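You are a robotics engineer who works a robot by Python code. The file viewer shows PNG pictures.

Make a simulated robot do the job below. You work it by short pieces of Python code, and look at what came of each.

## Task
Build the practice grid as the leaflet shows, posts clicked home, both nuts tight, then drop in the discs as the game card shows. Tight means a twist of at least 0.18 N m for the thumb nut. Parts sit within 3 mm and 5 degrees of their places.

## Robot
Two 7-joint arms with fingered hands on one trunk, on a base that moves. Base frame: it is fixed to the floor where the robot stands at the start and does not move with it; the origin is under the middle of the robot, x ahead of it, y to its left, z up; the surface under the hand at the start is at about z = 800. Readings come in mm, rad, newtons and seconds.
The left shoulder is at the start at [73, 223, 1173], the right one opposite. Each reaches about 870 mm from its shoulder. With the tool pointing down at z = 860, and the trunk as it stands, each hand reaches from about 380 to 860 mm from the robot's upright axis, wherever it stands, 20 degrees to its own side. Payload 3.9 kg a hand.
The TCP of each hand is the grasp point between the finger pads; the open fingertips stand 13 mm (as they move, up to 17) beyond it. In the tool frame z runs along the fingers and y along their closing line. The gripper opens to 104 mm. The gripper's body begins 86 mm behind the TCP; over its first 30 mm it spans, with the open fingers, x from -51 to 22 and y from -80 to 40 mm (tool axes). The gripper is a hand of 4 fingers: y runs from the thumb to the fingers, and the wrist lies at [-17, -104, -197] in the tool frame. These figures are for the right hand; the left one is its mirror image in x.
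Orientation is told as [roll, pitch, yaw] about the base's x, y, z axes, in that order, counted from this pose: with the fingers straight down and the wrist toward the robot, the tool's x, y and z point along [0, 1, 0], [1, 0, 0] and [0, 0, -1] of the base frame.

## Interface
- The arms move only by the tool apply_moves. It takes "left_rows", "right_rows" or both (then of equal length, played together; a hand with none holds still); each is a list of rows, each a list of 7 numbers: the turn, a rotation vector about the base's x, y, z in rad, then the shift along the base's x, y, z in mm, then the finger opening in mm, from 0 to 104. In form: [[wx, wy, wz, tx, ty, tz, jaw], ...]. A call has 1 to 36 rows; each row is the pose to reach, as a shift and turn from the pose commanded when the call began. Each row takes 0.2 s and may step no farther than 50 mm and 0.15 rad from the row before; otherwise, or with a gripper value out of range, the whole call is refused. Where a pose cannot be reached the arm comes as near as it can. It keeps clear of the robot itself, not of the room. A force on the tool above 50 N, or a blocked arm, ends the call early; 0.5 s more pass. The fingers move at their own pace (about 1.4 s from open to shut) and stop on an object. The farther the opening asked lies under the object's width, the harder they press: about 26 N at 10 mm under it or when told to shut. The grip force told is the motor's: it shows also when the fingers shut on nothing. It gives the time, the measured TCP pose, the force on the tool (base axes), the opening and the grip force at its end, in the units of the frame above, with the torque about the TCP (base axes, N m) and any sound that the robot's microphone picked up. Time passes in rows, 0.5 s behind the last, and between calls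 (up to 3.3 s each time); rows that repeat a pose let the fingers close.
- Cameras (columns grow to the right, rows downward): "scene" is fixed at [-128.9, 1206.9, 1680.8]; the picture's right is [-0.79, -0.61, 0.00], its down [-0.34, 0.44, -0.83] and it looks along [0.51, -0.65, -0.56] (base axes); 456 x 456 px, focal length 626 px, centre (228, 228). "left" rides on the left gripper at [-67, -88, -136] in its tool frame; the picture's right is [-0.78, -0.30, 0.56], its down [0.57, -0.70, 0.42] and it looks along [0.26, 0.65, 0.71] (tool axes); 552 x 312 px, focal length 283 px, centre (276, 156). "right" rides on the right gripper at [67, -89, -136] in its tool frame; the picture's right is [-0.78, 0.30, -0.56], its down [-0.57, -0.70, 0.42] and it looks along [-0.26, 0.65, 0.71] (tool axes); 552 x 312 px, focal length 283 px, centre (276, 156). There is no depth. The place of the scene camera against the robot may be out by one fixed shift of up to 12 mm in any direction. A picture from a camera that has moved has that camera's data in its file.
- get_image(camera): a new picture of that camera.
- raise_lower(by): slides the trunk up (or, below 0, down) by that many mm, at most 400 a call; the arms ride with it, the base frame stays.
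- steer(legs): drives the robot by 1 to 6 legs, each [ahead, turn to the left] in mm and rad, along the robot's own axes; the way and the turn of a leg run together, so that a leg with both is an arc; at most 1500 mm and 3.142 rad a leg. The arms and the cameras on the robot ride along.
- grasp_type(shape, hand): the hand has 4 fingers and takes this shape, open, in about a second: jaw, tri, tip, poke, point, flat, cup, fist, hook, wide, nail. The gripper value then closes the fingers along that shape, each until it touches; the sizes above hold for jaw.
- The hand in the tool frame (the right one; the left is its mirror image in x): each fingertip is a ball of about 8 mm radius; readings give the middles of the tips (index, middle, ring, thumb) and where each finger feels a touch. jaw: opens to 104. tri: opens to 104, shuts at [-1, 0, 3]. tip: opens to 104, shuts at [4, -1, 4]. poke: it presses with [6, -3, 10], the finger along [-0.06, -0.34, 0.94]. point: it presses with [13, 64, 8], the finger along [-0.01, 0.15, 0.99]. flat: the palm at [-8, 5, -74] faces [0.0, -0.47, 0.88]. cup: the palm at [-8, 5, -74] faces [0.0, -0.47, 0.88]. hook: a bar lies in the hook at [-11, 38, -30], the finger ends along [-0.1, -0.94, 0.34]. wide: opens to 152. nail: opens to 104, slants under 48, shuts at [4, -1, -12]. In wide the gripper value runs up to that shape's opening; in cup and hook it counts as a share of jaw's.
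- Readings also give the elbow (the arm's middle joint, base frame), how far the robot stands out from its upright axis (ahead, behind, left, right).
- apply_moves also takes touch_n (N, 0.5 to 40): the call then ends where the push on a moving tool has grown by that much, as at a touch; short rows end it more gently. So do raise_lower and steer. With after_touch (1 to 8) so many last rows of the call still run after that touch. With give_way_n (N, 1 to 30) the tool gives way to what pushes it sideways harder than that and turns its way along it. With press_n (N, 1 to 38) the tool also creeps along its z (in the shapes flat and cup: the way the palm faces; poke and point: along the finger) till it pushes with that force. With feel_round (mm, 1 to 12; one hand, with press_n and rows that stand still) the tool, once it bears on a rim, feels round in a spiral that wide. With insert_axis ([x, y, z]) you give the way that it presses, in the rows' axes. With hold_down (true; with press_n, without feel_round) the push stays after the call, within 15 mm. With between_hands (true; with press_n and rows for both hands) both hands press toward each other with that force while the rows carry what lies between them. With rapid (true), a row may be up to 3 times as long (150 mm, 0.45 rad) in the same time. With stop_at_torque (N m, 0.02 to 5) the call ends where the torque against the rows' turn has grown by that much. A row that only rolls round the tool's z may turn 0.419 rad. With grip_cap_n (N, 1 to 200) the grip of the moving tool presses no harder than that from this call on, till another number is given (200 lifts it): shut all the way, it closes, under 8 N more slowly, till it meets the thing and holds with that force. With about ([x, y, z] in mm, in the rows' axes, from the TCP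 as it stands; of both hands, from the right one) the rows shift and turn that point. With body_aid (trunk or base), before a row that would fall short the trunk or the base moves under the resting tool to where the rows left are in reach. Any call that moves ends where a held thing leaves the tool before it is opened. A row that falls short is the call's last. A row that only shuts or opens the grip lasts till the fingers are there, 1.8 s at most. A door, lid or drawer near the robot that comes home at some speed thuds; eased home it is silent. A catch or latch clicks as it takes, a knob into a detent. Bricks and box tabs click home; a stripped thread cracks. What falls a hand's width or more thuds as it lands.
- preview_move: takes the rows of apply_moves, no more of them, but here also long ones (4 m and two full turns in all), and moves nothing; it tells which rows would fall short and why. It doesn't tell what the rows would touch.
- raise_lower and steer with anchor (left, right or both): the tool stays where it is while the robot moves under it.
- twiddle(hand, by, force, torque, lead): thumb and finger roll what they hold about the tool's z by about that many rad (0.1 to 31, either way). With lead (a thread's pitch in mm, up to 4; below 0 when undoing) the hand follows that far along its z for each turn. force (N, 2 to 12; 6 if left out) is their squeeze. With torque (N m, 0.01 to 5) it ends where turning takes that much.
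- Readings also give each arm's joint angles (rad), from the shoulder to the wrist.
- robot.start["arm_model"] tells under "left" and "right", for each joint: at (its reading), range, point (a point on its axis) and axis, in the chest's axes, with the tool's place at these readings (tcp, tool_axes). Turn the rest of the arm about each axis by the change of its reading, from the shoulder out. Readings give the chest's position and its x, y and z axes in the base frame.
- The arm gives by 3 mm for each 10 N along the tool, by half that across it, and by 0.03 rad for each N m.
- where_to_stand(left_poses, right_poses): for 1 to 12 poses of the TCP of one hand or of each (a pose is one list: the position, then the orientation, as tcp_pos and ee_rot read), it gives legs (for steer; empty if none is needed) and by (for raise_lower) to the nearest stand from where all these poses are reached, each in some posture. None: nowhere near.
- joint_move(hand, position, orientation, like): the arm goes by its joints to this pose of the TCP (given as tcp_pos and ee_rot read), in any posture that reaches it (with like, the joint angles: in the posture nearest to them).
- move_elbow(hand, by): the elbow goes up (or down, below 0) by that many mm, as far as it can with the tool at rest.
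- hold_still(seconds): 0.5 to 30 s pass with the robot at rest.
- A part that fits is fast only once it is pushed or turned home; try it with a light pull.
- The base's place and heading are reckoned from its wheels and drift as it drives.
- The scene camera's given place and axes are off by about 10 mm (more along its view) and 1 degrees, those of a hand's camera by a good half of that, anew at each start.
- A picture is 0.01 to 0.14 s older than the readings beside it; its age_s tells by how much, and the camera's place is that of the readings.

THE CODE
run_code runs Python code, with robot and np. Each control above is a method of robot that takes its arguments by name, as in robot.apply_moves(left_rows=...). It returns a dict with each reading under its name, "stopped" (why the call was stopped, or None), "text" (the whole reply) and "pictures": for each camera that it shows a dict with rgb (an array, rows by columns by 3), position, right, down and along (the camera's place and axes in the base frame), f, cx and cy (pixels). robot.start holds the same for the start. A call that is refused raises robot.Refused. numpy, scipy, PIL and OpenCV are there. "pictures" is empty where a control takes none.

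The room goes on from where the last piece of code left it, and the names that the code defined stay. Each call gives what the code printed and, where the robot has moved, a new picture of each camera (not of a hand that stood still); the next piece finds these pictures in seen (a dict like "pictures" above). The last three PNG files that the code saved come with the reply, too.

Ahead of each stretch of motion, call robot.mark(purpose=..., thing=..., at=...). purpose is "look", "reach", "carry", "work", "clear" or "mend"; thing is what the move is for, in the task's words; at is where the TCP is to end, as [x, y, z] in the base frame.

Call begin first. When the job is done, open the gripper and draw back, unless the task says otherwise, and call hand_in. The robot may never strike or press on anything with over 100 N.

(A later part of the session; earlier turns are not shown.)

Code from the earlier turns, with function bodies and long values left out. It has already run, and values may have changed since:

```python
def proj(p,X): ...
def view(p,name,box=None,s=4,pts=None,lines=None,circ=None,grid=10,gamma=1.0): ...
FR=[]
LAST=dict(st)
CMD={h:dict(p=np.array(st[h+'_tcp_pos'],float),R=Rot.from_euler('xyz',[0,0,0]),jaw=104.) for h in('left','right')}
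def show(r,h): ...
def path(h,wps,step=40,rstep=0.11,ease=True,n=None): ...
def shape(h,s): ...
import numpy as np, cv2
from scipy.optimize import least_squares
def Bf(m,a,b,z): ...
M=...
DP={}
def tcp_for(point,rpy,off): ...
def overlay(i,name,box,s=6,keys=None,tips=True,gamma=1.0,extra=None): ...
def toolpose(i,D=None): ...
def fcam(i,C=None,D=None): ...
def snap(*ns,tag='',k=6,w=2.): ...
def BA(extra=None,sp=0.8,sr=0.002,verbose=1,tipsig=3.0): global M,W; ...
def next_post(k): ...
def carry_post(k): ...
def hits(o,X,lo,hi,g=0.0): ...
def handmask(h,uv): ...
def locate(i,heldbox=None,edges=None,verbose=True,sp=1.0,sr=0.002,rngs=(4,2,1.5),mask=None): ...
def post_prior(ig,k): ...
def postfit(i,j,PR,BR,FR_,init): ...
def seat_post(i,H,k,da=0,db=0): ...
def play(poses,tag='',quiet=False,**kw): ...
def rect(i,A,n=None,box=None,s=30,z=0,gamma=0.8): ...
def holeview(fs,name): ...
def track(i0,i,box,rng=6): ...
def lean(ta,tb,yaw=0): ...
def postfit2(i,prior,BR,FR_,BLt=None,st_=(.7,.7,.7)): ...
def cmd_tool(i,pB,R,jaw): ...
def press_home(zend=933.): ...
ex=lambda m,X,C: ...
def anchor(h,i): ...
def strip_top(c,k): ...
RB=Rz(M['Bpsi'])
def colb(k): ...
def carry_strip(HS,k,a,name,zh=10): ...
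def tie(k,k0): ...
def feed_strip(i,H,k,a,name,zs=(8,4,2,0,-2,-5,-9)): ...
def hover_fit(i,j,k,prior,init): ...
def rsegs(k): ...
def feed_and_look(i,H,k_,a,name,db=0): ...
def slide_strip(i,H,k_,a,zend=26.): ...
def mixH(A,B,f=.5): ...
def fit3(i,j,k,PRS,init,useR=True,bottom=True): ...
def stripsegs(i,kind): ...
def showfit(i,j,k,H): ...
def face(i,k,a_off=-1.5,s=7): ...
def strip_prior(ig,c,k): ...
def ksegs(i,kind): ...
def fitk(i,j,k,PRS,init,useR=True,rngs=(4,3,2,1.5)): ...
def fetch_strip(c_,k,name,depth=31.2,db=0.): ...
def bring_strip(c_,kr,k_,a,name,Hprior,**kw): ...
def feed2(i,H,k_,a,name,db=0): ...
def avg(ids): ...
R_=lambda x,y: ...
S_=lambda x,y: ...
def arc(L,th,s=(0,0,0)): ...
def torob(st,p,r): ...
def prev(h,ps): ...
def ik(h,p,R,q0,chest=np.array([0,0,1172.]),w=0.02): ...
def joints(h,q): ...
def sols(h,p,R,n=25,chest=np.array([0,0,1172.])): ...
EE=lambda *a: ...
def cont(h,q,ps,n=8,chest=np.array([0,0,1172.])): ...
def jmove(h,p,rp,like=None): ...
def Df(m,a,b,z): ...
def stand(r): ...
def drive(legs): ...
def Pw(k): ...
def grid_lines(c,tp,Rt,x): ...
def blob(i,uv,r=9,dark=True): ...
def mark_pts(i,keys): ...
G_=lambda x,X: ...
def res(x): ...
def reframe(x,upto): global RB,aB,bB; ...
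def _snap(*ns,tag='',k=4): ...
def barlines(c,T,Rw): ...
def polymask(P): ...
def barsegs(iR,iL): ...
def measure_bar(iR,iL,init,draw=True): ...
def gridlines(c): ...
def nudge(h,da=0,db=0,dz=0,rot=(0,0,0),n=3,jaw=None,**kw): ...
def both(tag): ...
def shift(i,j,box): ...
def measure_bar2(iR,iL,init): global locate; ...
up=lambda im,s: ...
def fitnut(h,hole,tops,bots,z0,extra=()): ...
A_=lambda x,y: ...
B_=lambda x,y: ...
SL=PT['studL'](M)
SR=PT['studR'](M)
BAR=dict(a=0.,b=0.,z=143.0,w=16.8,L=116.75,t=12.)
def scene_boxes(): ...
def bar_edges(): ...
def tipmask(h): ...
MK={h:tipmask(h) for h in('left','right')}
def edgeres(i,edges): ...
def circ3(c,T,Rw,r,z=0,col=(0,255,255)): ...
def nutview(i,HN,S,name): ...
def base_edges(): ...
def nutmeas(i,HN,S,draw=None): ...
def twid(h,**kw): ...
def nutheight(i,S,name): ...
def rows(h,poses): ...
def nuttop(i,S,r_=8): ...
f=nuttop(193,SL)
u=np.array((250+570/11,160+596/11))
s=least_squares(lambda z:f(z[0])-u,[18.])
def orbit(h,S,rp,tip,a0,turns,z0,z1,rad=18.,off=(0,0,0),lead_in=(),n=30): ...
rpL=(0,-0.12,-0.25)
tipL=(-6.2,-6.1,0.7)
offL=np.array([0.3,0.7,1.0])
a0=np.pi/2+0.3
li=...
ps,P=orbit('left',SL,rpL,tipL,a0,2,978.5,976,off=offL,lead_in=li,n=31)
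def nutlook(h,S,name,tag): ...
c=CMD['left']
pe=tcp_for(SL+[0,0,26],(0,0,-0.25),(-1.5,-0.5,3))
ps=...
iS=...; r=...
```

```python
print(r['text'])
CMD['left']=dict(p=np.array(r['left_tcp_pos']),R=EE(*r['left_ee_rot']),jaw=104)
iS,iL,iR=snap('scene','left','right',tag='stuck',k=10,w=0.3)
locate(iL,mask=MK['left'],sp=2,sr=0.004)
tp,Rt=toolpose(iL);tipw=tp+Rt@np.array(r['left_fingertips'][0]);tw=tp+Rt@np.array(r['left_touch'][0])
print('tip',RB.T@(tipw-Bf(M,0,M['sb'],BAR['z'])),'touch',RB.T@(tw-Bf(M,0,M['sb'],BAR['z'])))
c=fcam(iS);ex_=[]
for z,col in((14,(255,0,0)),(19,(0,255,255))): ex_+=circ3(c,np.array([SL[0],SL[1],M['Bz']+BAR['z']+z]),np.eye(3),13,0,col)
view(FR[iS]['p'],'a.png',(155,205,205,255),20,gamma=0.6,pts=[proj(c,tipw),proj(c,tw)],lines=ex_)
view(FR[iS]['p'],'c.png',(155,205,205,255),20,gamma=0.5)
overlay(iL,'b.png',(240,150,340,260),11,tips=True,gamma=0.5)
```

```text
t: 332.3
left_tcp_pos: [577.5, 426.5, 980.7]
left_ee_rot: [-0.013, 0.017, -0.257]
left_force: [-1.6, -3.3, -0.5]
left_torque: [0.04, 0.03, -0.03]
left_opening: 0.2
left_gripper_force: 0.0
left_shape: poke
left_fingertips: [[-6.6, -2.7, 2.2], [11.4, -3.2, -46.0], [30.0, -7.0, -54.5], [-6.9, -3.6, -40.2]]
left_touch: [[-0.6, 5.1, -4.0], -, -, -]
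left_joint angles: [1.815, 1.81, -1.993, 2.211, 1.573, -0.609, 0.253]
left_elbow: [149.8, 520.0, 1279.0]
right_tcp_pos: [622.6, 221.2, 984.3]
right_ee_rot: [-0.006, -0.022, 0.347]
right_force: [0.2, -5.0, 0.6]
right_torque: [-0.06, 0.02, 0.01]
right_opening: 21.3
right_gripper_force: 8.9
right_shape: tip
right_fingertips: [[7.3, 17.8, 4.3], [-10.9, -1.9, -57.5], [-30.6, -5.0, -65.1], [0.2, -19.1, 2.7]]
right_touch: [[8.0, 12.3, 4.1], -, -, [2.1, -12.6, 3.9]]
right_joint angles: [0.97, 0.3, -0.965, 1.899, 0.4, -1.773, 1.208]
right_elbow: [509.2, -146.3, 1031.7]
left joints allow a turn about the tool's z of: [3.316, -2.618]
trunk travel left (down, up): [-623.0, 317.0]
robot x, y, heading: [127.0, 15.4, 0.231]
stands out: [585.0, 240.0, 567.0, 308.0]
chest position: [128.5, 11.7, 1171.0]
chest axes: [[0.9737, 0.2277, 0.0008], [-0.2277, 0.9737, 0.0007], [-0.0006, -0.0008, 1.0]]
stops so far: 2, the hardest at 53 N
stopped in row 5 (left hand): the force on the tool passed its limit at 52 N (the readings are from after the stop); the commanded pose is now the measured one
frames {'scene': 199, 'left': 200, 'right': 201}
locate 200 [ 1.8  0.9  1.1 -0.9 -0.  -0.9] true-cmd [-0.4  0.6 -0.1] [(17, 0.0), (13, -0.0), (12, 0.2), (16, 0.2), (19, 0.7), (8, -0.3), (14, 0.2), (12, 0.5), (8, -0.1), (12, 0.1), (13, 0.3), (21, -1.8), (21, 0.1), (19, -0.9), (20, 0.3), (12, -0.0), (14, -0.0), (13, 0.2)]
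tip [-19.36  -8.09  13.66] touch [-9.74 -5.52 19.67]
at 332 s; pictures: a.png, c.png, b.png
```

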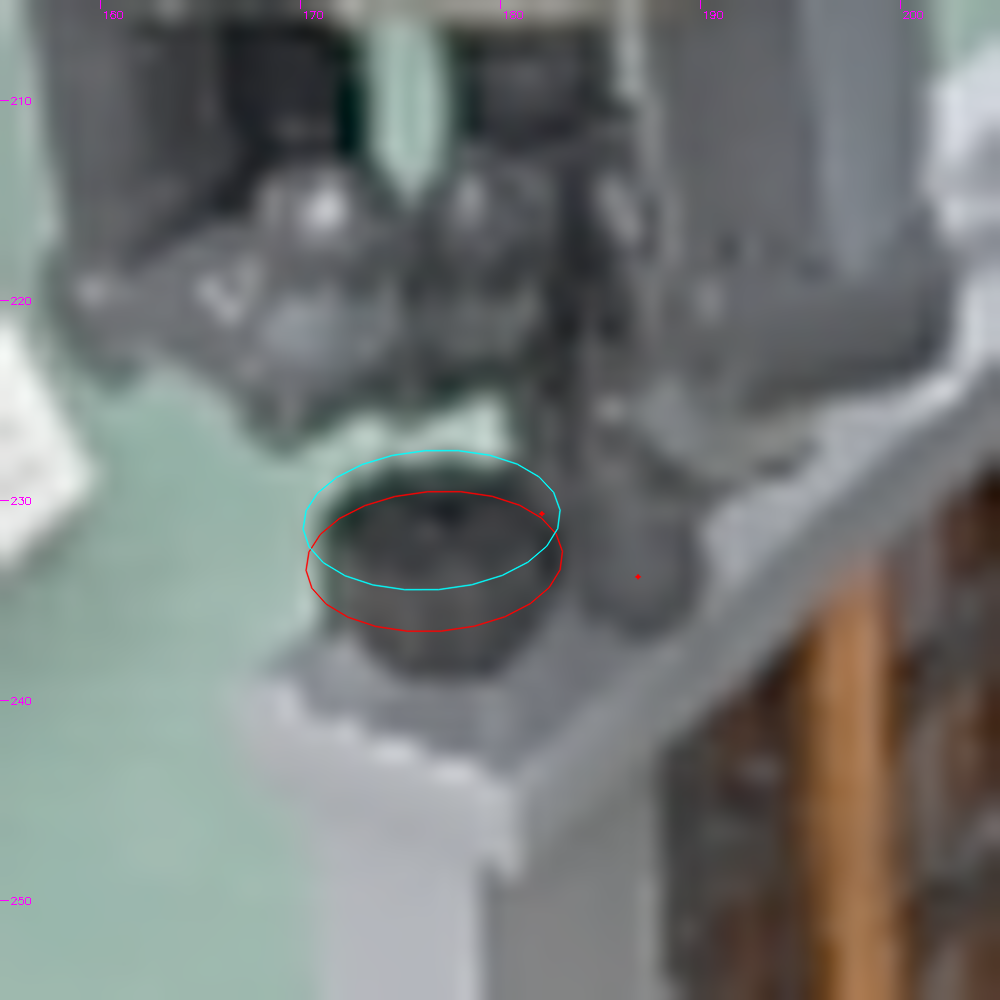

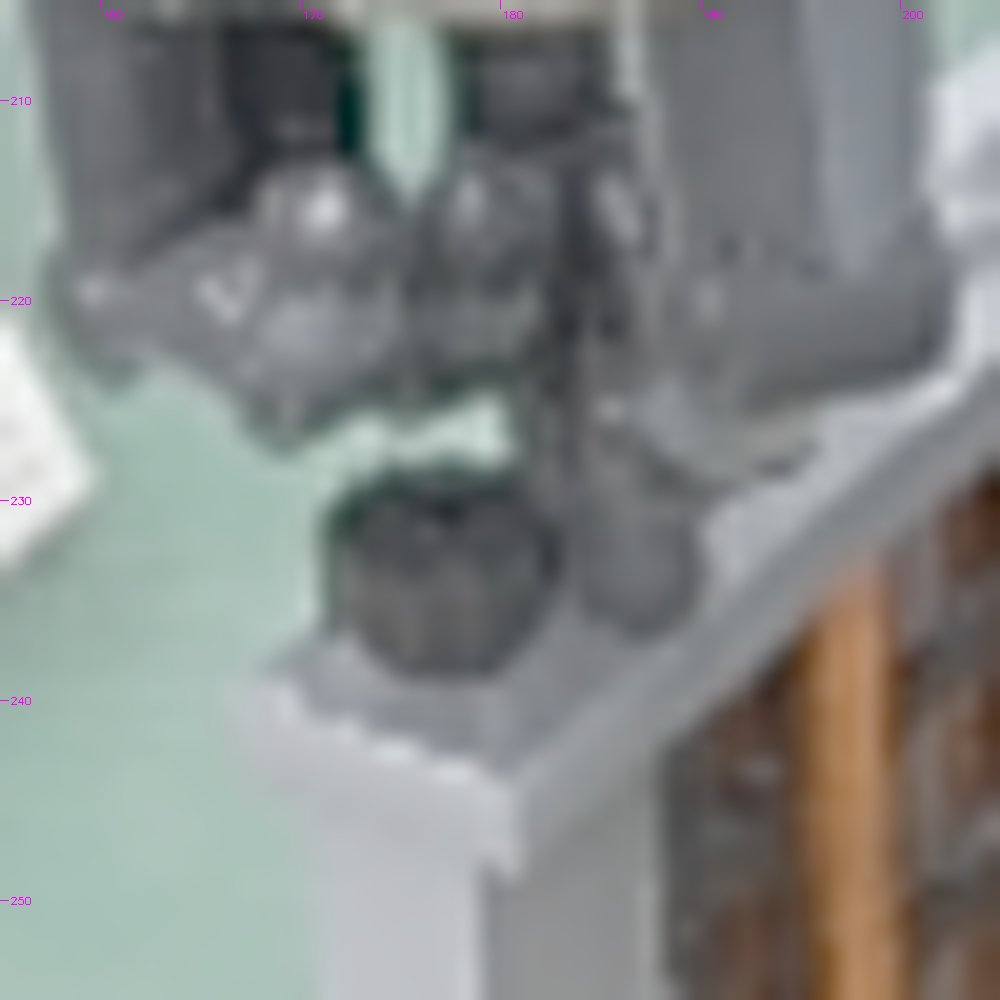

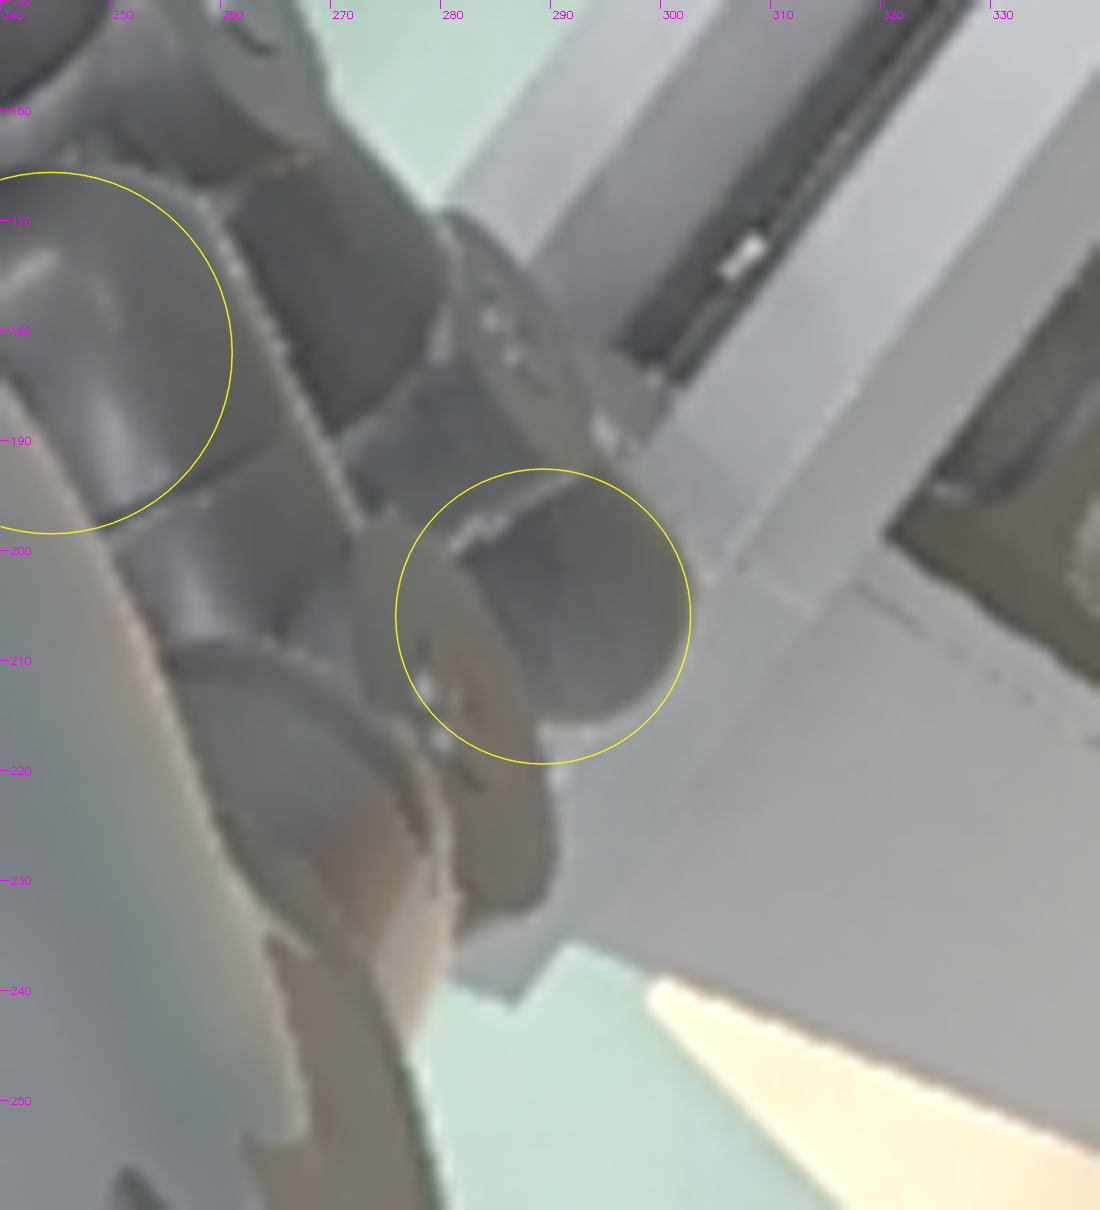

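```python
c=CMD['left'];d=np.array([-0.75,-0.66,0])
r=play({'left':[(c['p']+d*s,c['R'],104) for s in(2,5,8,11)]},touch_n=10)
```

```text
{'t': 333.4, 'stopped': None, 'left_tcp_pos': [568.6, 420.3, 978.7], 'left_ee_rot': [-0.014, 0.017, -0.255], 'left_force': [-0.7, 0.4, -0.2], 'left_torque': [0.01, -0.02, -0.02], 'left_opening': 0.2, 'left_gripper_force': 0.0, 'left_fingertips': [[-6.8, -0.9, 3.1], [11.4, -3.2, -46.0], [30.0, -7.0, -54.5], [-6.0, -4.1, -40.1]], 'left_elbow': [140.8, 522.2, 1275.7]}
left joints allow a turn about the tool's z of: [3.316, -1.571] | stops so far: 2, the hardest at 53 N
cmd [569.25 419.24 980.7 ]
at 333 s; pictures: scene, left
```

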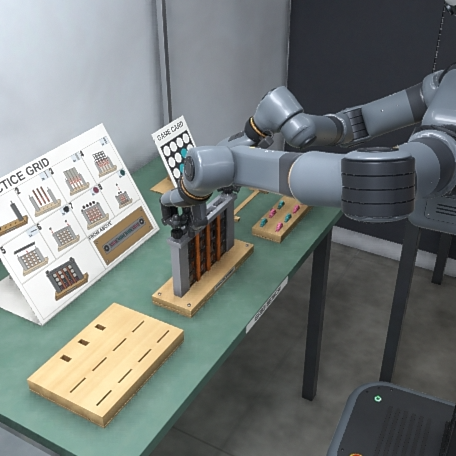

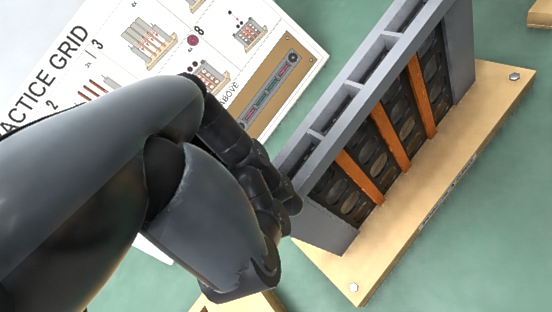

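```python
c=CMD['left'];pe=tcp_for(SL+[0,0,26],(0,0,-0.25),(-1,-0.5,3))
ps=[(c['p']+[0,0,8],c['R'],104),(c['p']+[0,0,20],c['R'],104),(c['p']+[3,2,29],EE(0,0,-0.25),104),((c['p']+pe)/2+[3,2,15],EE(0,0,-0.25),104),(pe,EE(0,0,-0.25),104)]
r=play({'left':ps},touch_n=8)
if not r['stopped']:
    r=shape('left','tri')
    iL=nutlook('left',SL,'b.png','after orbit')
    CMD['right']=dict(p=np.array(LAST['right_tcp_pos']),R=EE(*LAST['right_ee_rot']),jaw=12)
    iR=nutlook('right',SR,'a.png','right check');show(LAST,'right')
    print(DP[iL],DP[iR])
```

```text
{'t': 336.0, 'stopped': None, 'left_tcp_pos': [590.0, 435.5, 1006.7], 'left_ee_rot': [-0.002, 0.001, -0.249], 'left_force': [-0.2, 0.9, 0.2], 'left_torque': [-0.01, -0.03, 0.02], 'left_opening': 0.2, 'left_gripper_force': 0.1, 'left_fingertips': [[-6.8, -0.9, 3.1], [11.4, -3.2, -46.0], [30.0, -7.0, -54.5], [-6.0, -4.1, -40.1]], 'left_elbow': [150.8, 518.4, 1285.9]}
left joints allow a turn about the tool's z of: [3.142, -3.142] | stops so far: 2, the hardest at 53 N
cmd [ 591.55  432.96 1007.77]
{'t': 336.9, 'stopped': None, 'left_tcp_pos': [589.9, 435.8, 1006.9], 'left_ee_rot': [-0.002, 0.001, -0.247], 'left_force': [1.0, 0.4, -0.8], 'left_torque': [-0.01, -0.01, 0.01], 'left_opening': 94.7, 'left_gripper_force': 0.1, 'left_fingertips': [[-12.5, 55.2, 4.3], [10.8, 55.3, 4.4], [30.0, -7.0, -54.5], [-0.2, -55.5, 1.2]], 'left_elbow': [150.8, 518.4, 1285.9]}
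stops so far: 2, the hardest at 53 N
frames {'left': 202}
(257, 168, 347, 258) true-cmd [-0.71  3.19 -0.69]
frames {'right': 203}
(226, 149, 316, 239) true-cmd [1.13 1.31 0.09]
{'t': 336.9, 'stopped': None, 'right_tcp_pos': [622.8, 221.2, 984.2], 'right_ee_rot': [-0.004, -0.022, 0.347], 'right_force': [0.0, -3.9, 1.1], 'right_torque': [-0.02, 0.04, 0.01], 'right_opening': 21.1, 'right_gripper_force': 8.3, 'right_fingertips': [[7.3, 17.8, 4.3], [-10.9, -1.9, -57.5], [-30.6, -5.0, -65.1], [0.2, -19.1, 2.7]], 'right_elbow': [509.2, -146.3, 1031.7], 'right_mean force': [-1.32, -0.25, 0.86], 'right_touch': [[8.3, 11.7, 3.6], None, None, [2.1, -13.2, 2.2]]}
stops so far: 2, the hardest at 53 N
[ 0.   -0.    0.    0.03 -0.18 -0.98] [-0.    0.    0.    0.8   1.21 -0.86]
at 343 s; pictures: scene, left, b.png, a.png
```

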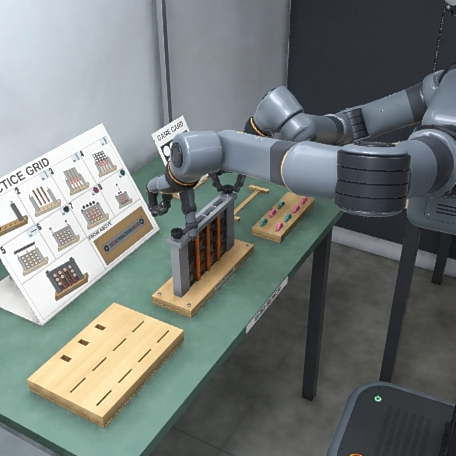

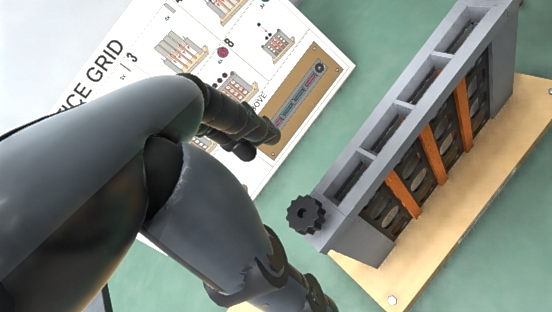

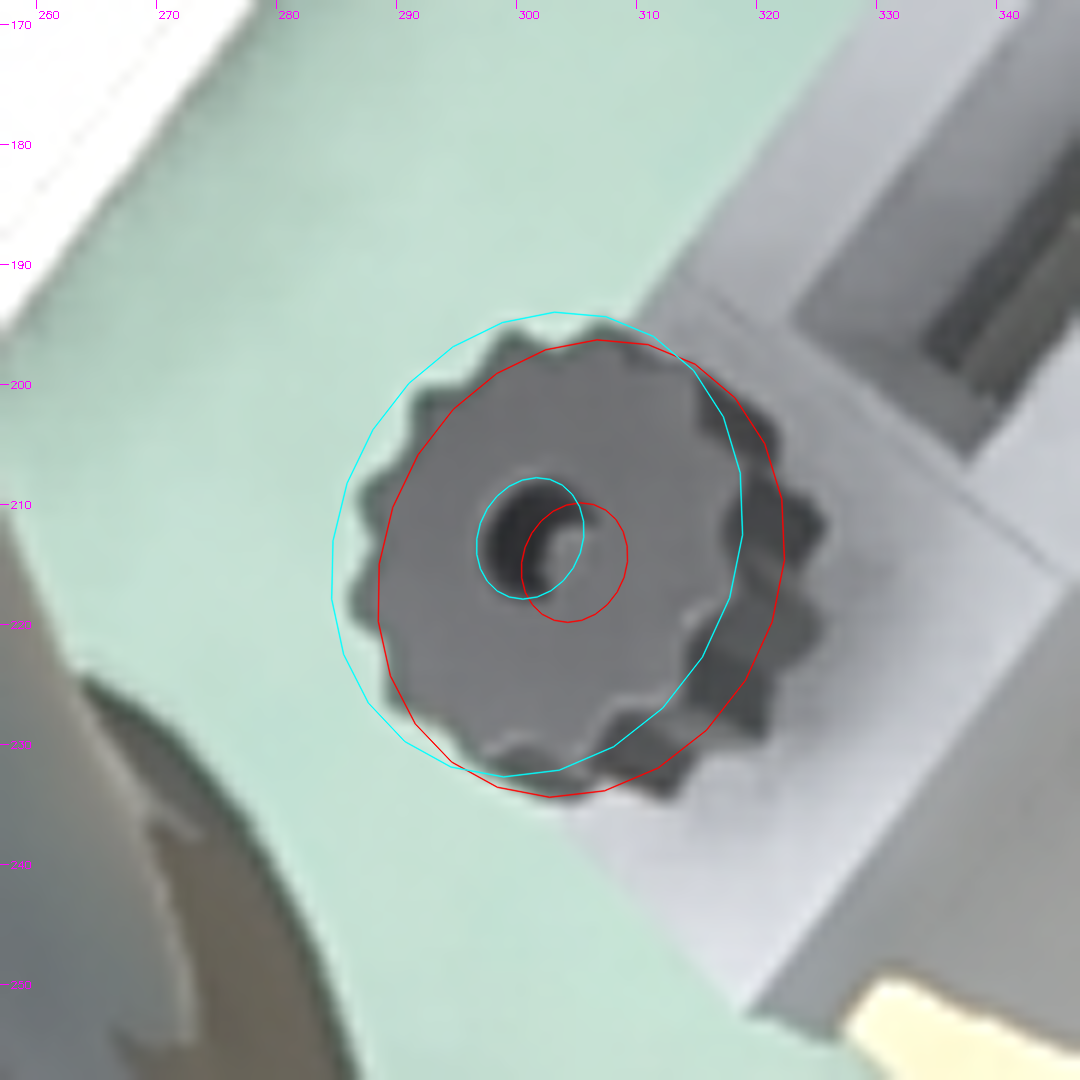

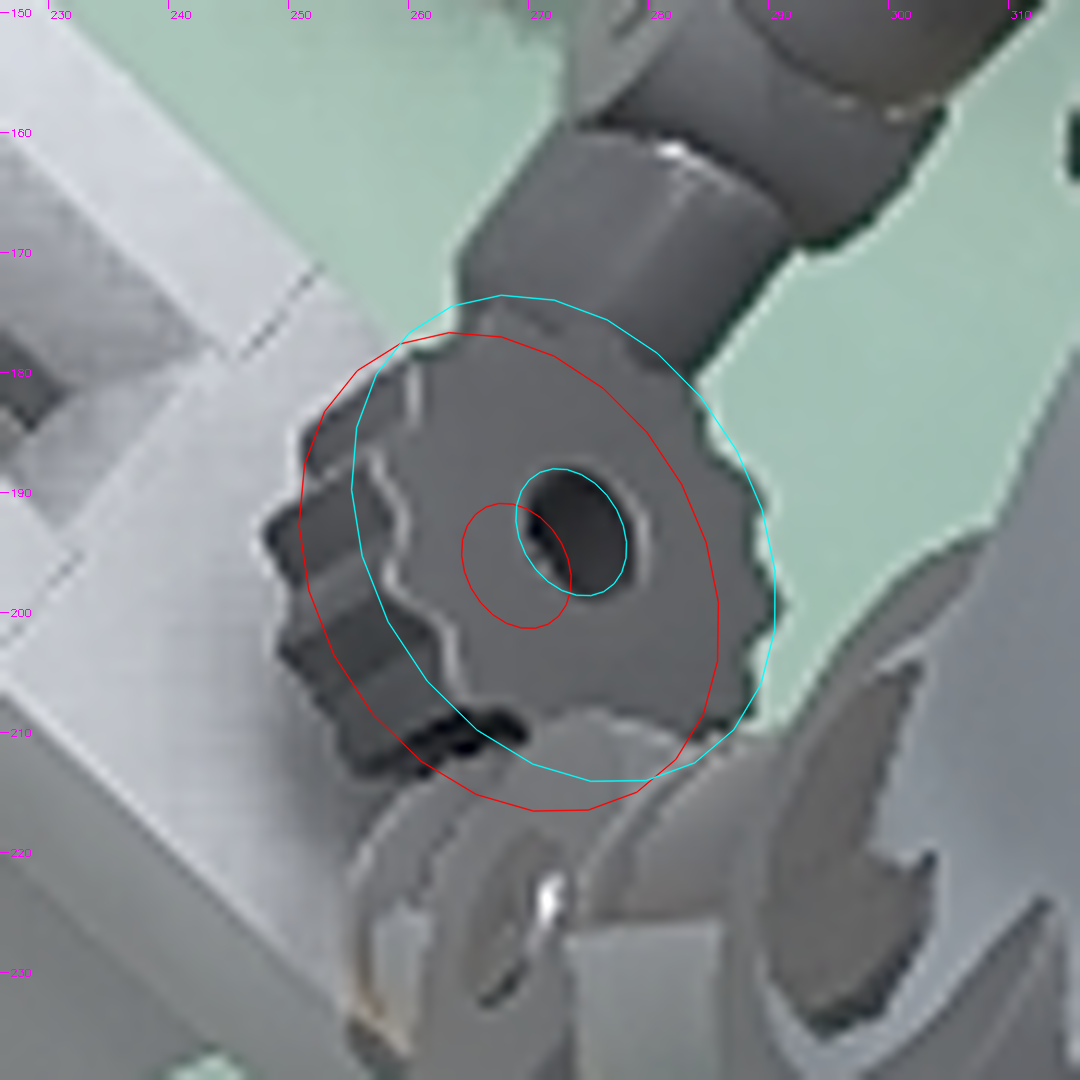

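```python
ZB=M['Bz']+BAR['z']
CEN={'left':np.array([0.8,0.7,3.3]),'right':np.array([-0.8,0.7,3.3])};ST={'left':SL,'right':SR};YA={'left':(0.45,-2.55),'right':(3.0,0.0)}
def npose(h,yaw,zb,off=(0,0,0)): return tcp_for([ST[h][0],ST[h][1],ZB+zb],(0,0,yaw),CEN[h])-np.array(off)
c=CMD['right'];pR=npose('right',1.5,33)
pr=[(c['p']+[0,1.5,0],c['R'],48),(c['p']+[0,4,8],EE(0,-0.01,0.36),48),(pR,EE(0,0,0.45),48)]+[(pR,EE(0,0,y),48) for y in np.linspace(0.45,3.0,10)[1:]]
c=CMD['left'];pL=npose('left',0.45,30,(-0.5,1.5,0))
pl=[(c['p'],c['R'],80),(c['p'],c['R'],70),(c['p'],c['R'],60)]+path('left',[(pL,(0,0,0.45),50)],40,0.1,True,9)
pl=[(p,R,min(j,60)) for p,R,j in pl]
pv=robot.preview_move(right_rows=rows('right',pr),left_rows=rows('left',pl));print(pv['text'])
if 'every row is in reach' in pv['text']:
    robot.mark(purpose='reach',thing='thumb nuts',at=[float(x) for x in pR])
    r=play({'right':pr,'left':pl});print(r['right_joint angles'],r['left_joint angles'])
    if not r['stopped']:
        r=shape('right','tri')
        iR=nutlook('right',SR,'a.png','right wound back');iL=nutlook('left',SL,'b.png','left wound back')
```

```text
every row is in reach
left fingertips at the last pose, as now bent (base frame): [[647.0, 445.0, 993.0], [639.0, 467.0, 992.0], [571.0, 455.0, 1050.0], [537.0, 405.0, 995.0]]
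right fingertips at the last pose, as now bent (base frame): [[599.0, 225.0, 997.0], [621.0, 241.0, 1059.0], [626.0, 259.0, 1066.0], [636.0, 228.0, 998.0]]
{'t': 348.6, 'stopped': None, 'right_tcp_pos': [616.2, 230.1, 1000.8], 'right_ee_rot': [0.003, -0.003, 3.003], 'right_force': [0.2, 0.6, 0.8], 'right_torque': [0.04, 0.0, 0.03], 'right_opening': 47.4, 'right_gripper_force': 0.1, 'right_fingertips': [[10.6, 31.8, 3.6], [-10.9, -3.3, -46.5], [-29.7, -7.0, -53.2], [-0.3, -32.6, 2.7]], 'right_elbow': [533.7, -63.8, 1165.0]}
left joints allow a turn about the tool's z of: [3.84, -1.92] | right joints allow a turn about the tool's z of: [3.665, -0.349] | stops so far: 2, the hardest at 53 N
cmd [ 618.36  227.66 1001.14]
{'t': 348.6, 'stopped': None, 'left_tcp_pos': [590.6, 432.1, 995.9], 'left_ee_rot': [-0.007, -0.003, 0.451], 'left_force': [0.3, 0.7, 0.5], 'left_torque': [0.01, 0.01, 0.0], 'left_opening': 50.1, 'left_gripper_force': 0.0, 'left_fingertips': [[-9.8, 31.9, 5.1], [11.4, 32.7, 4.1], [30.0, -7.0, -54.5], [-0.8, -34.6, 2.3]], 'left_elbow': [170.3, 520.8, 1275.8]}
left joints allow a turn about the tool's z of: [3.84, -1.92] | right joints allow a turn about the tool's z of: [3.665, -0.349] | stops so far: 2, the hardest at 53 N
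cmd [591.04 429.59 998.14]
[1.489, 0.185, -0.908, 0.958, 1.929, -1.89, -1.593] [1.826, 1.747, -2.009, 2.314, 0.983, -0.942, 1.386]
{'t': 349.5, 'stopped': None, 'right_tcp_pos': [616.5, 230.3, 1001.0], 'right_ee_rot': [0.004, -0.003, 2.999], 'right_force': [-0.6, -0.7, -0.3], 'right_torque': [0.01, 0.02, 0.0], 'right_opening': 100.3, 'right_gripper_force': 0.2, 'right_fingertips': [[12.5, 57.9, 3.4], [-11.0, 51.4, 3.8], [-29.7, -7.0, -53.2], [0.2, -60.0, 0.0]], 'right_elbow': [533.7, -63.8, 1165.0]}
stops so far: 2, the hardest at 53 N
frames {'right': 204}
(215, 165, 305, 255) true-cmd [-4.26  4.13  0.34]
frames {'left': 205}
(246, 166, 336, 256) true-cmd [-1.39  3.18 -1.67]
at 350 s; pictures: scene, right, left, a.png, b.png
```

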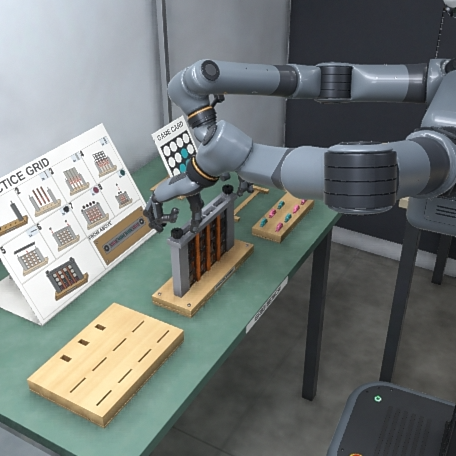

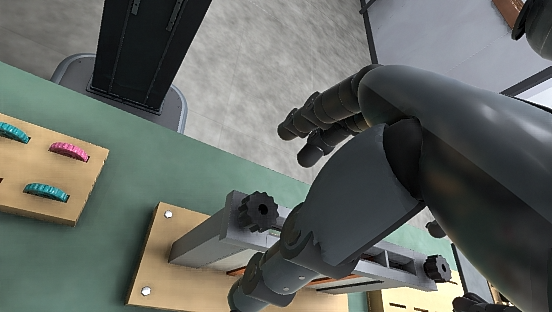

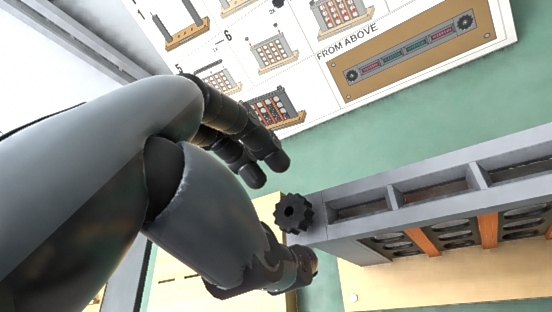

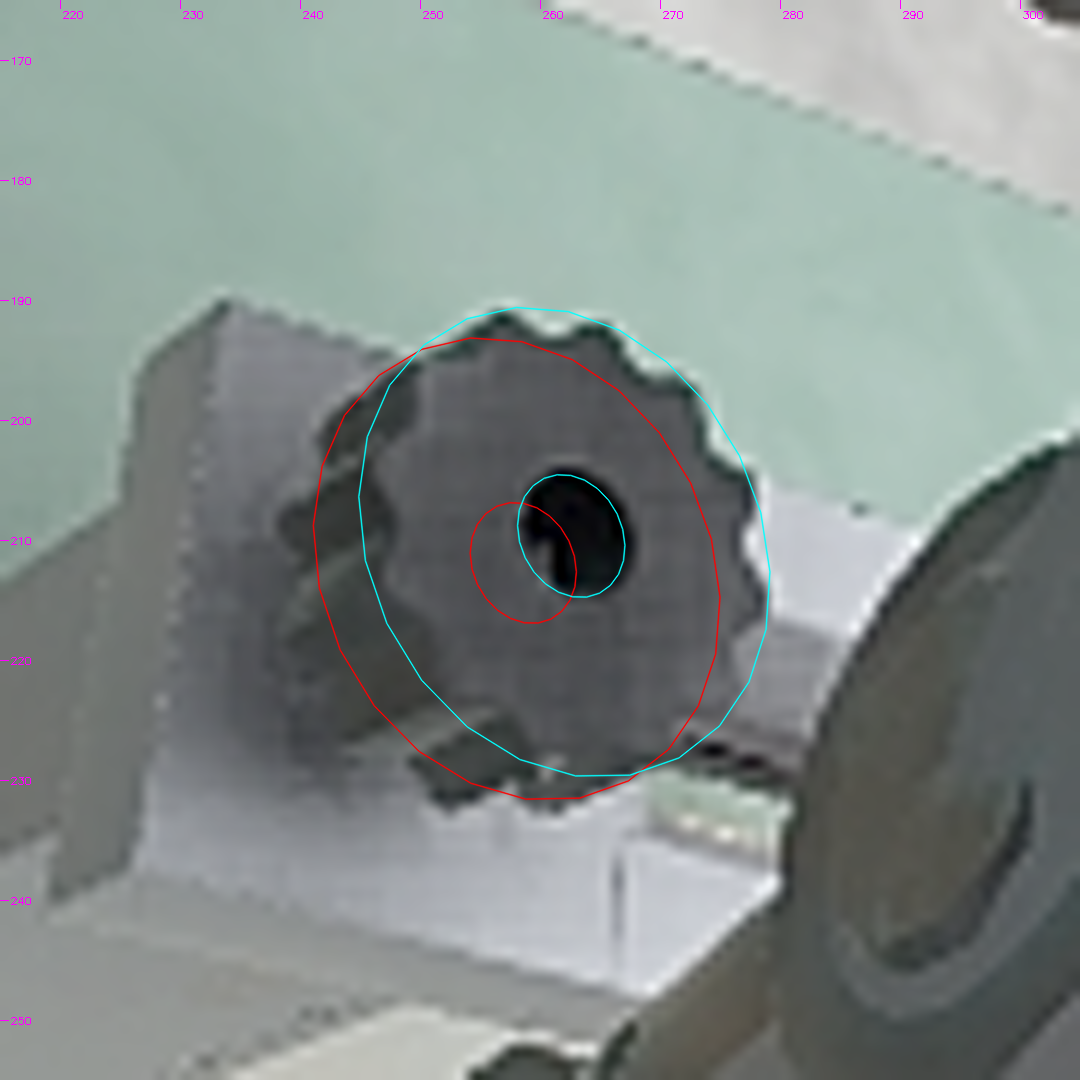

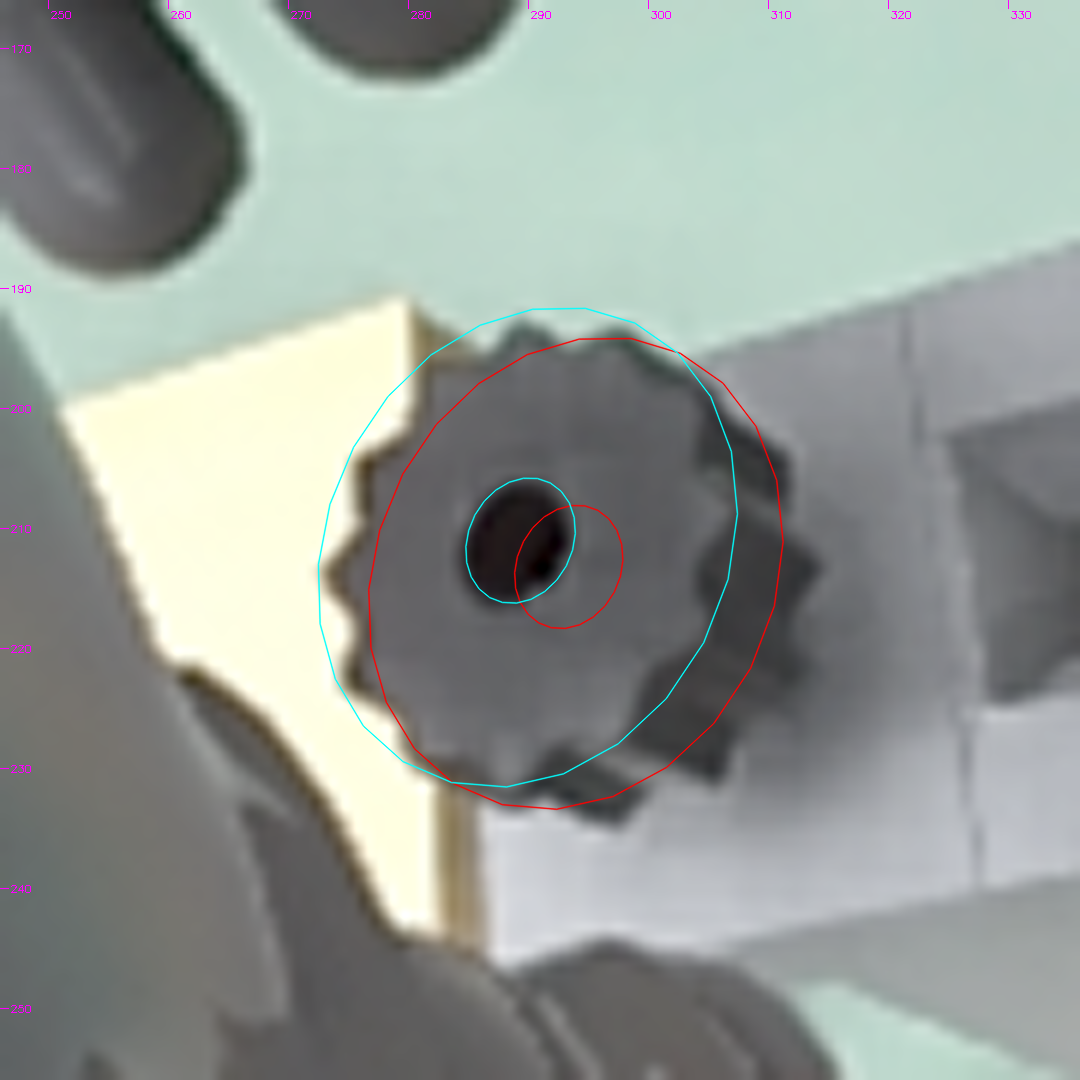

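```python
OF={'right':[np.array([-4.0,3.8,0.3]),np.array([-1.5,2.5,0.])],'left':[np.array([-1.2,3.0,-1.5]),np.array([-0.5,2.5,-1.])]}
def spose(h,f,zb,jaw):
    y=YA[h][0]+f*(YA[h][1]-YA[h][0]);return (npose(h,y,zb,OF[h][0]*(1-f)+OF[h][1]*f),EE(0,0,y),jaw)
ZG={'left':13.5,'right':14.5}
ps={h:[spose(h,0,z,j) for z,j in((30,70),(30,52),(25,44),(19,42),(ZG[h]+1.5,42),(ZG[h],42))] for h in YA}
robot.mark(purpose='reach',thing='thumb nuts',at=[float(x) for x in ps['right'][-1][0]])
r=play(ps,quiet=True);print(r['stopped'],r['right_force'],r['left_force'],r['right_opening'])
def incheck(tag):
    out={}
    for h in('right','left'):
        i=snap(h,tag=tag,w=0.3);locate(i,mask=MK[h],sp=2,sr=0.004,verbose=False);tp,Rt=toolpose(i)
        e=tp+Rt@CEN[h]-np.array([ST[h][0],ST[h][1],ZB]);out[h]=(i,e)
        print(h,'grip centre - axis',e,'true-cmd',tp-CMD[h]['p'],'read-cmd',np.array(LAST[h+'_tcp_pos'])-CMD[h]['p'],'F',LAST[h+'_force'],'T',LAST[h+'_torque'],'open',LAST[h+'_opening'])
    return out
o=incheck('round nuts')
```

```text
None [-0.6, 0.3, -0.9] [0.5, -0.4, -0.8] 41.9
frames {'right': 206}
right grip centre - axis [-0.36  1.08 13.99] true-cmd [-4.34  4.89 -0.21] read-cmd [-2.09  3.19  0.06] F [-0.6, 0.3, -0.9] T [0.02, 0.04, 0.05] open 41.9
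frames {'left': 207}
left grip centre - axis [-0.17 -1.03 13.4 ] true-cmd [-1.4   1.98 -1.6 ] read-cmd [-1.24 -0.19 -2.04] F [0.5, -0.4, -0.8] T [0.01, 0.01, -0.01] open 40.8
at 353 s; pictures: scene, right, left
```

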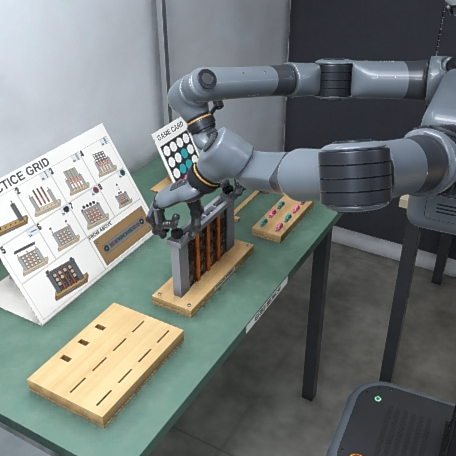

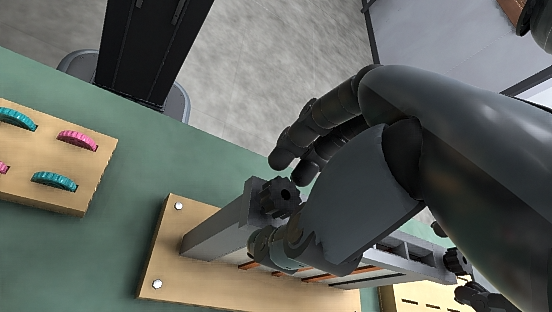

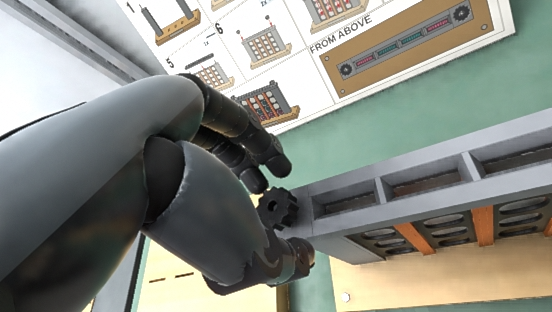

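```python
OF['right'][0]=np.array([-4.3,4.5,0.]);OF['left'][0]=np.array([-1.3,2.3,-1.6])
robot.mark(purpose='work',thing='thumb nuts',at=[float(x) for x in CMD['right']['p']])
r=play({h:[spose(h,0,ZG[h],14)] for h in YA},quiet=True,grip_cap_n=8)
for h in YA: show(r,h)
if not r['stopped']:
    fs=np.r_[0.04,np.linspace(0.12,0.95,11),1.0]
    ps={h:[spose(h,f,ZG[h]-(1.2 if h=='right' else 0.5)*min(1,2*f),14) for f in fs] for h in YA}
    try:
        r=play(ps,touch_n=18);print(r['right_joint angles'],r['left_joint angles'])
        o=incheck('stroke 1 end')
    except robot.Refused as e: print('refused',e)
```

```text
{'t': 354.1, 'stopped': None, 'left_tcp_pos': [591.6, 429.3, 981.7], 'left_ee_rot': [-0.008, -0.004, 0.449], 'left_force': [1.7, 1.4, 0.3], 'left_torque': [-0.01, -0.02, 0.01], 'left_opening': 21.2, 'left_gripper_force': 8.2, 'left_fingertips': [[-7.9, 15.8, 4.0], [11.5, 17.0, 4.1], [29.7, -7.1, -60.0], [1.4, -19.7, 2.4]], 'left_touch': [[-4.3, 11.8, 3.8], [9.5, 12.1, 4.9], None, [1.5, -12.1, 1.2]], 'left_elbow': [178.3, 520.5, 1279.4]}
left joints allow a turn about the tool's z of: [4.014, -1.92] | right joints allow a turn about the tool's z of: [3.665, -0.524] | stops so far: 2, the hardest at 53 N
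{'t': 354.1, 'stopped': None, 'right_tcp_pos': [622.1, 226.4, 980.6], 'right_ee_rot': [0.004, -0.003, 3.001], 'right_force': [-3.7, 0.7, 0.3], 'right_torque': [-0.03, 0.01, 0.0], 'right_opening': 18.3, 'right_gripper_force': 8.4, 'right_fingertips': [[8.6, 17.1, 3.6], [-11.5, 16.6, 3.4], [-29.9, -6.7, -59.8], [-0.2, -17.4, 1.2]], 'right_touch': [[6.1, 11.9, 4.1], [-8.1, 12.5, 3.9], None, [-0.8, -11.2, 3.0]], 'right_elbow': [531.2, -65.2, 1171.0]}
left joints allow a turn about the tool's z of: [4.014, -1.92] | right joints allow a turn about the tool's z of: [3.665, -0.524] | stops so far: 2, the hardest at 53 N
{'t': 357.7, 'stopped': None, 'left_tcp_pos': [590.4, 433.4, 981.7], 'left_ee_rot': [0.0, -0.001, -2.548], 'left_force': [-1.9, 3.3, -0.5], 'left_torque': [-0.02, 0.0, 0.02], 'left_opening': 19.6, 'left_gripper_force': 7.7, 'left_fingertips': [[-7.9, 15.8, 4.0], [11.1, 15.7, 3.0], [30.0, -5.3, -63.5], [1.4, -19.7, 2.4]], 'left_touch': [[-4.1, 10.3, 4.5], [8.4, 11.5, 3.2], None, [-0.5, -11.5, 1.9]], 'left_elbow': [343.1, 467.5, 1253.4]}
left joints allow a turn about the tool's z of: [0.873, -3.491] | right joints allow a turn about the tool's z of: [1.396, -3.491] | stops so far: 2, the hardest at 53 N
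cmd [591.46 430.67 982.14]
{'t': 357.7, 'stopped': None, 'right_tcp_pos': [619.9, 229.5, 981.7], 'right_ee_rot': [0.002, -0.003, 0.006], 'right_force': [1.6, -1.3, 0.3], 'right_torque': [0.04, 0.0, 0.02], 'right_opening': 18.8, 'right_gripper_force': 8.1, 'right_fingertips': [[8.3, 16.1, 3.9], [-11.5, 17.1, 3.4], [-29.6, -5.5, -64.2], [-1.6, -17.6, 2.2]], 'right_touch': [[4.6, 11.5, 4.2], [-8.2, 12.6, 2.9], None, [-0.1, -12.2, 1.9]], 'right_elbow': [553.1, -137.7, 1168.6]}
left joints allow a turn about the tool's z of: [0.873, -3.491] | right joints allow a turn about the tool's z of: [1.396, -3.491] | stops so far: 2, the hardest at 53 N
cmd [620.01 226.6  981.44]
[1.464, 0.471, -1.354, 1.874, 0.88, -1.707, 1.89] [1.613, 1.105, -1.644, 1.281, 2.351, -1.848, -2.304]
frames {'right': 208}
right grip centre - axis [ 2.24 -0.36 13.67] true-cmd [0.73 2.13 0.37] read-cmd [-0.11  2.9   0.26] F [1.6, -1.3, 0.3] T [0.04, 0.0, 0.02] open 18.8
frames {'left': 209}
left grip centre - axis [-0.96 -1.37 12.21] true-cmd [-1.47  1.14 -1.8 ] read-cmd [-1.06  2.73 -0.44] F [-1.9, 3.3, -0.5] T [-0.02, 0.0, 0.02] open 19.6
at 358 s; pictures: scene, right, left
```

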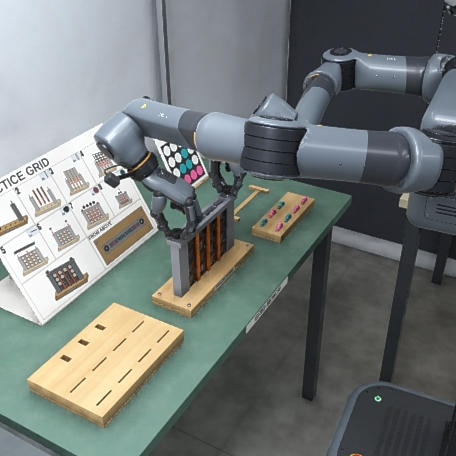

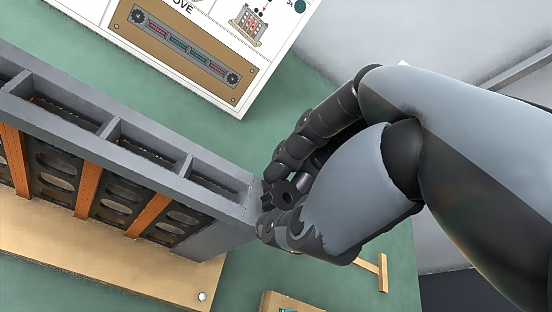

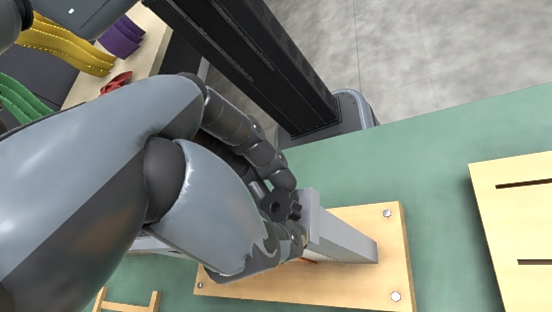

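```python
OF['right']=[np.array([-3.3,4.3,0.]),np.array([-1.0,2.5,0.3])];OF['left']=[np.array([-1.7,2.0,-1.6]),np.array([-0.3,1.8,-1.3])]
ZG={'left':12.7,'right':13.3}
fb=np.r_[0.95,np.linspace(0.85,0.06,8),0.0]
def cycle(hs,dz=0.4,**kw):
    ps={}
    for h in hs:
        z=ZG[h];c=CMD[h]
        ps[h]=[(c['p'],c['R'],42)]+[spose(h,f,z+0.8*np.sin(np.pi*f),42) for f in fb]+[spose(h,0,z,14)]+[spose(h,f,z-dz*f,14) for f in fs]
    r=play(ps,quiet=True,touch_n=18,**kw)
    print(r['t'],r['stopped'],[l for l in r['text'].split('\n') if 'sound' in l or 'heard' in l],*[(h,'F',r[h+'_force'],'Tz',r[h+'_torque'][2],'open',r[h+'_opening'],'z',r[h+'_tcp_pos'][2]) for h in hs])
    return r
NS={'left':1,'right':1}
def tops(tag,hs=('right','left')):
    for h in hs:
        i=snap(h,tag=tag,w=0.3);locate(i,mask=MK[h],sp=2,sr=0.004,verbose=False);c=fcam(i);f=nuttop(i,ST[h])
        u=blob(i,f(17),8)[0]
        if np.all(np.isfinite(u)):
            s=least_squares(lambda z:f(z[0])-u,[18.]);print(h,'top above bar',s.x,s.fun)
        tp,Rt=toolpose(i);print(h,'grip centre',tp+Rt@CEN[h]-np.array([ST[h][0],ST[h][1],ZB]))
        ex_=[]
        for z,col in((14,(255,0,0)),(19,(0,255,255))): ex_+=circ3(c,np.array([ST[h][0],ST[h][1],ZB+z]),np.eye(3),3.4,0,col)
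        overlay(i,'a.png' if h=='right' else 'b.png',(245,165,315,235),10,tips=False,gamma=0.55,extra=ex_)
for k in range(3):
    r=cycle(['right','left'])
    if r['stopped']: break
    for h in NS: NS[h]+=1;ZG[h]=max(12.0,ZG[h]-0.3)
    if max(abs(r[h+'_torque'][2]) for h in NS)>0.08: break
print(NS);tops('after strokes')
```

```text
365.8 None [] ('right', 'F', [4.1, 2.8, -0.2], 'Tz', 0.05, 'open', 20.7, 'z', 981.5) ('left', 'F', [-3.6, 3.3, 1.8], 'Tz', 0.03, 'open', 18.4, 'z', 980.4)
374.4 None [] ('right', 'F', [2.1, 0.3, 0.1], 'Tz', 0.03, 'open', 21.3, 'z', 980.6) ('left', 'F', [-3.3, 1.5, 0.3], 'Tz', 0.04, 'open', 18.5, 'z', 979.8)
382.4 None [] ('right', 'F', [1.5, 1.5, 1.0], 'Tz', 0.02, 'open', 20.0, 'z', 979.5) ('left', 'F', [0.3, 4.9, 2.6], 'Tz', 0.01, 'open', 19.3, 'z', 979.8)
{'left': 4, 'right': 4}
frames {'right': 210}
right top above bar [18.85] [-0.31 -0.55]
right grip centre [ 1.32 -0.34 12.44]
frames {'left': 211}
left top above bar [17.11] [-0.27  0.52]
left grip centre [-0.57 -1.69 11.41]
at 382 s; pictures: scene, a.png, b.png
```

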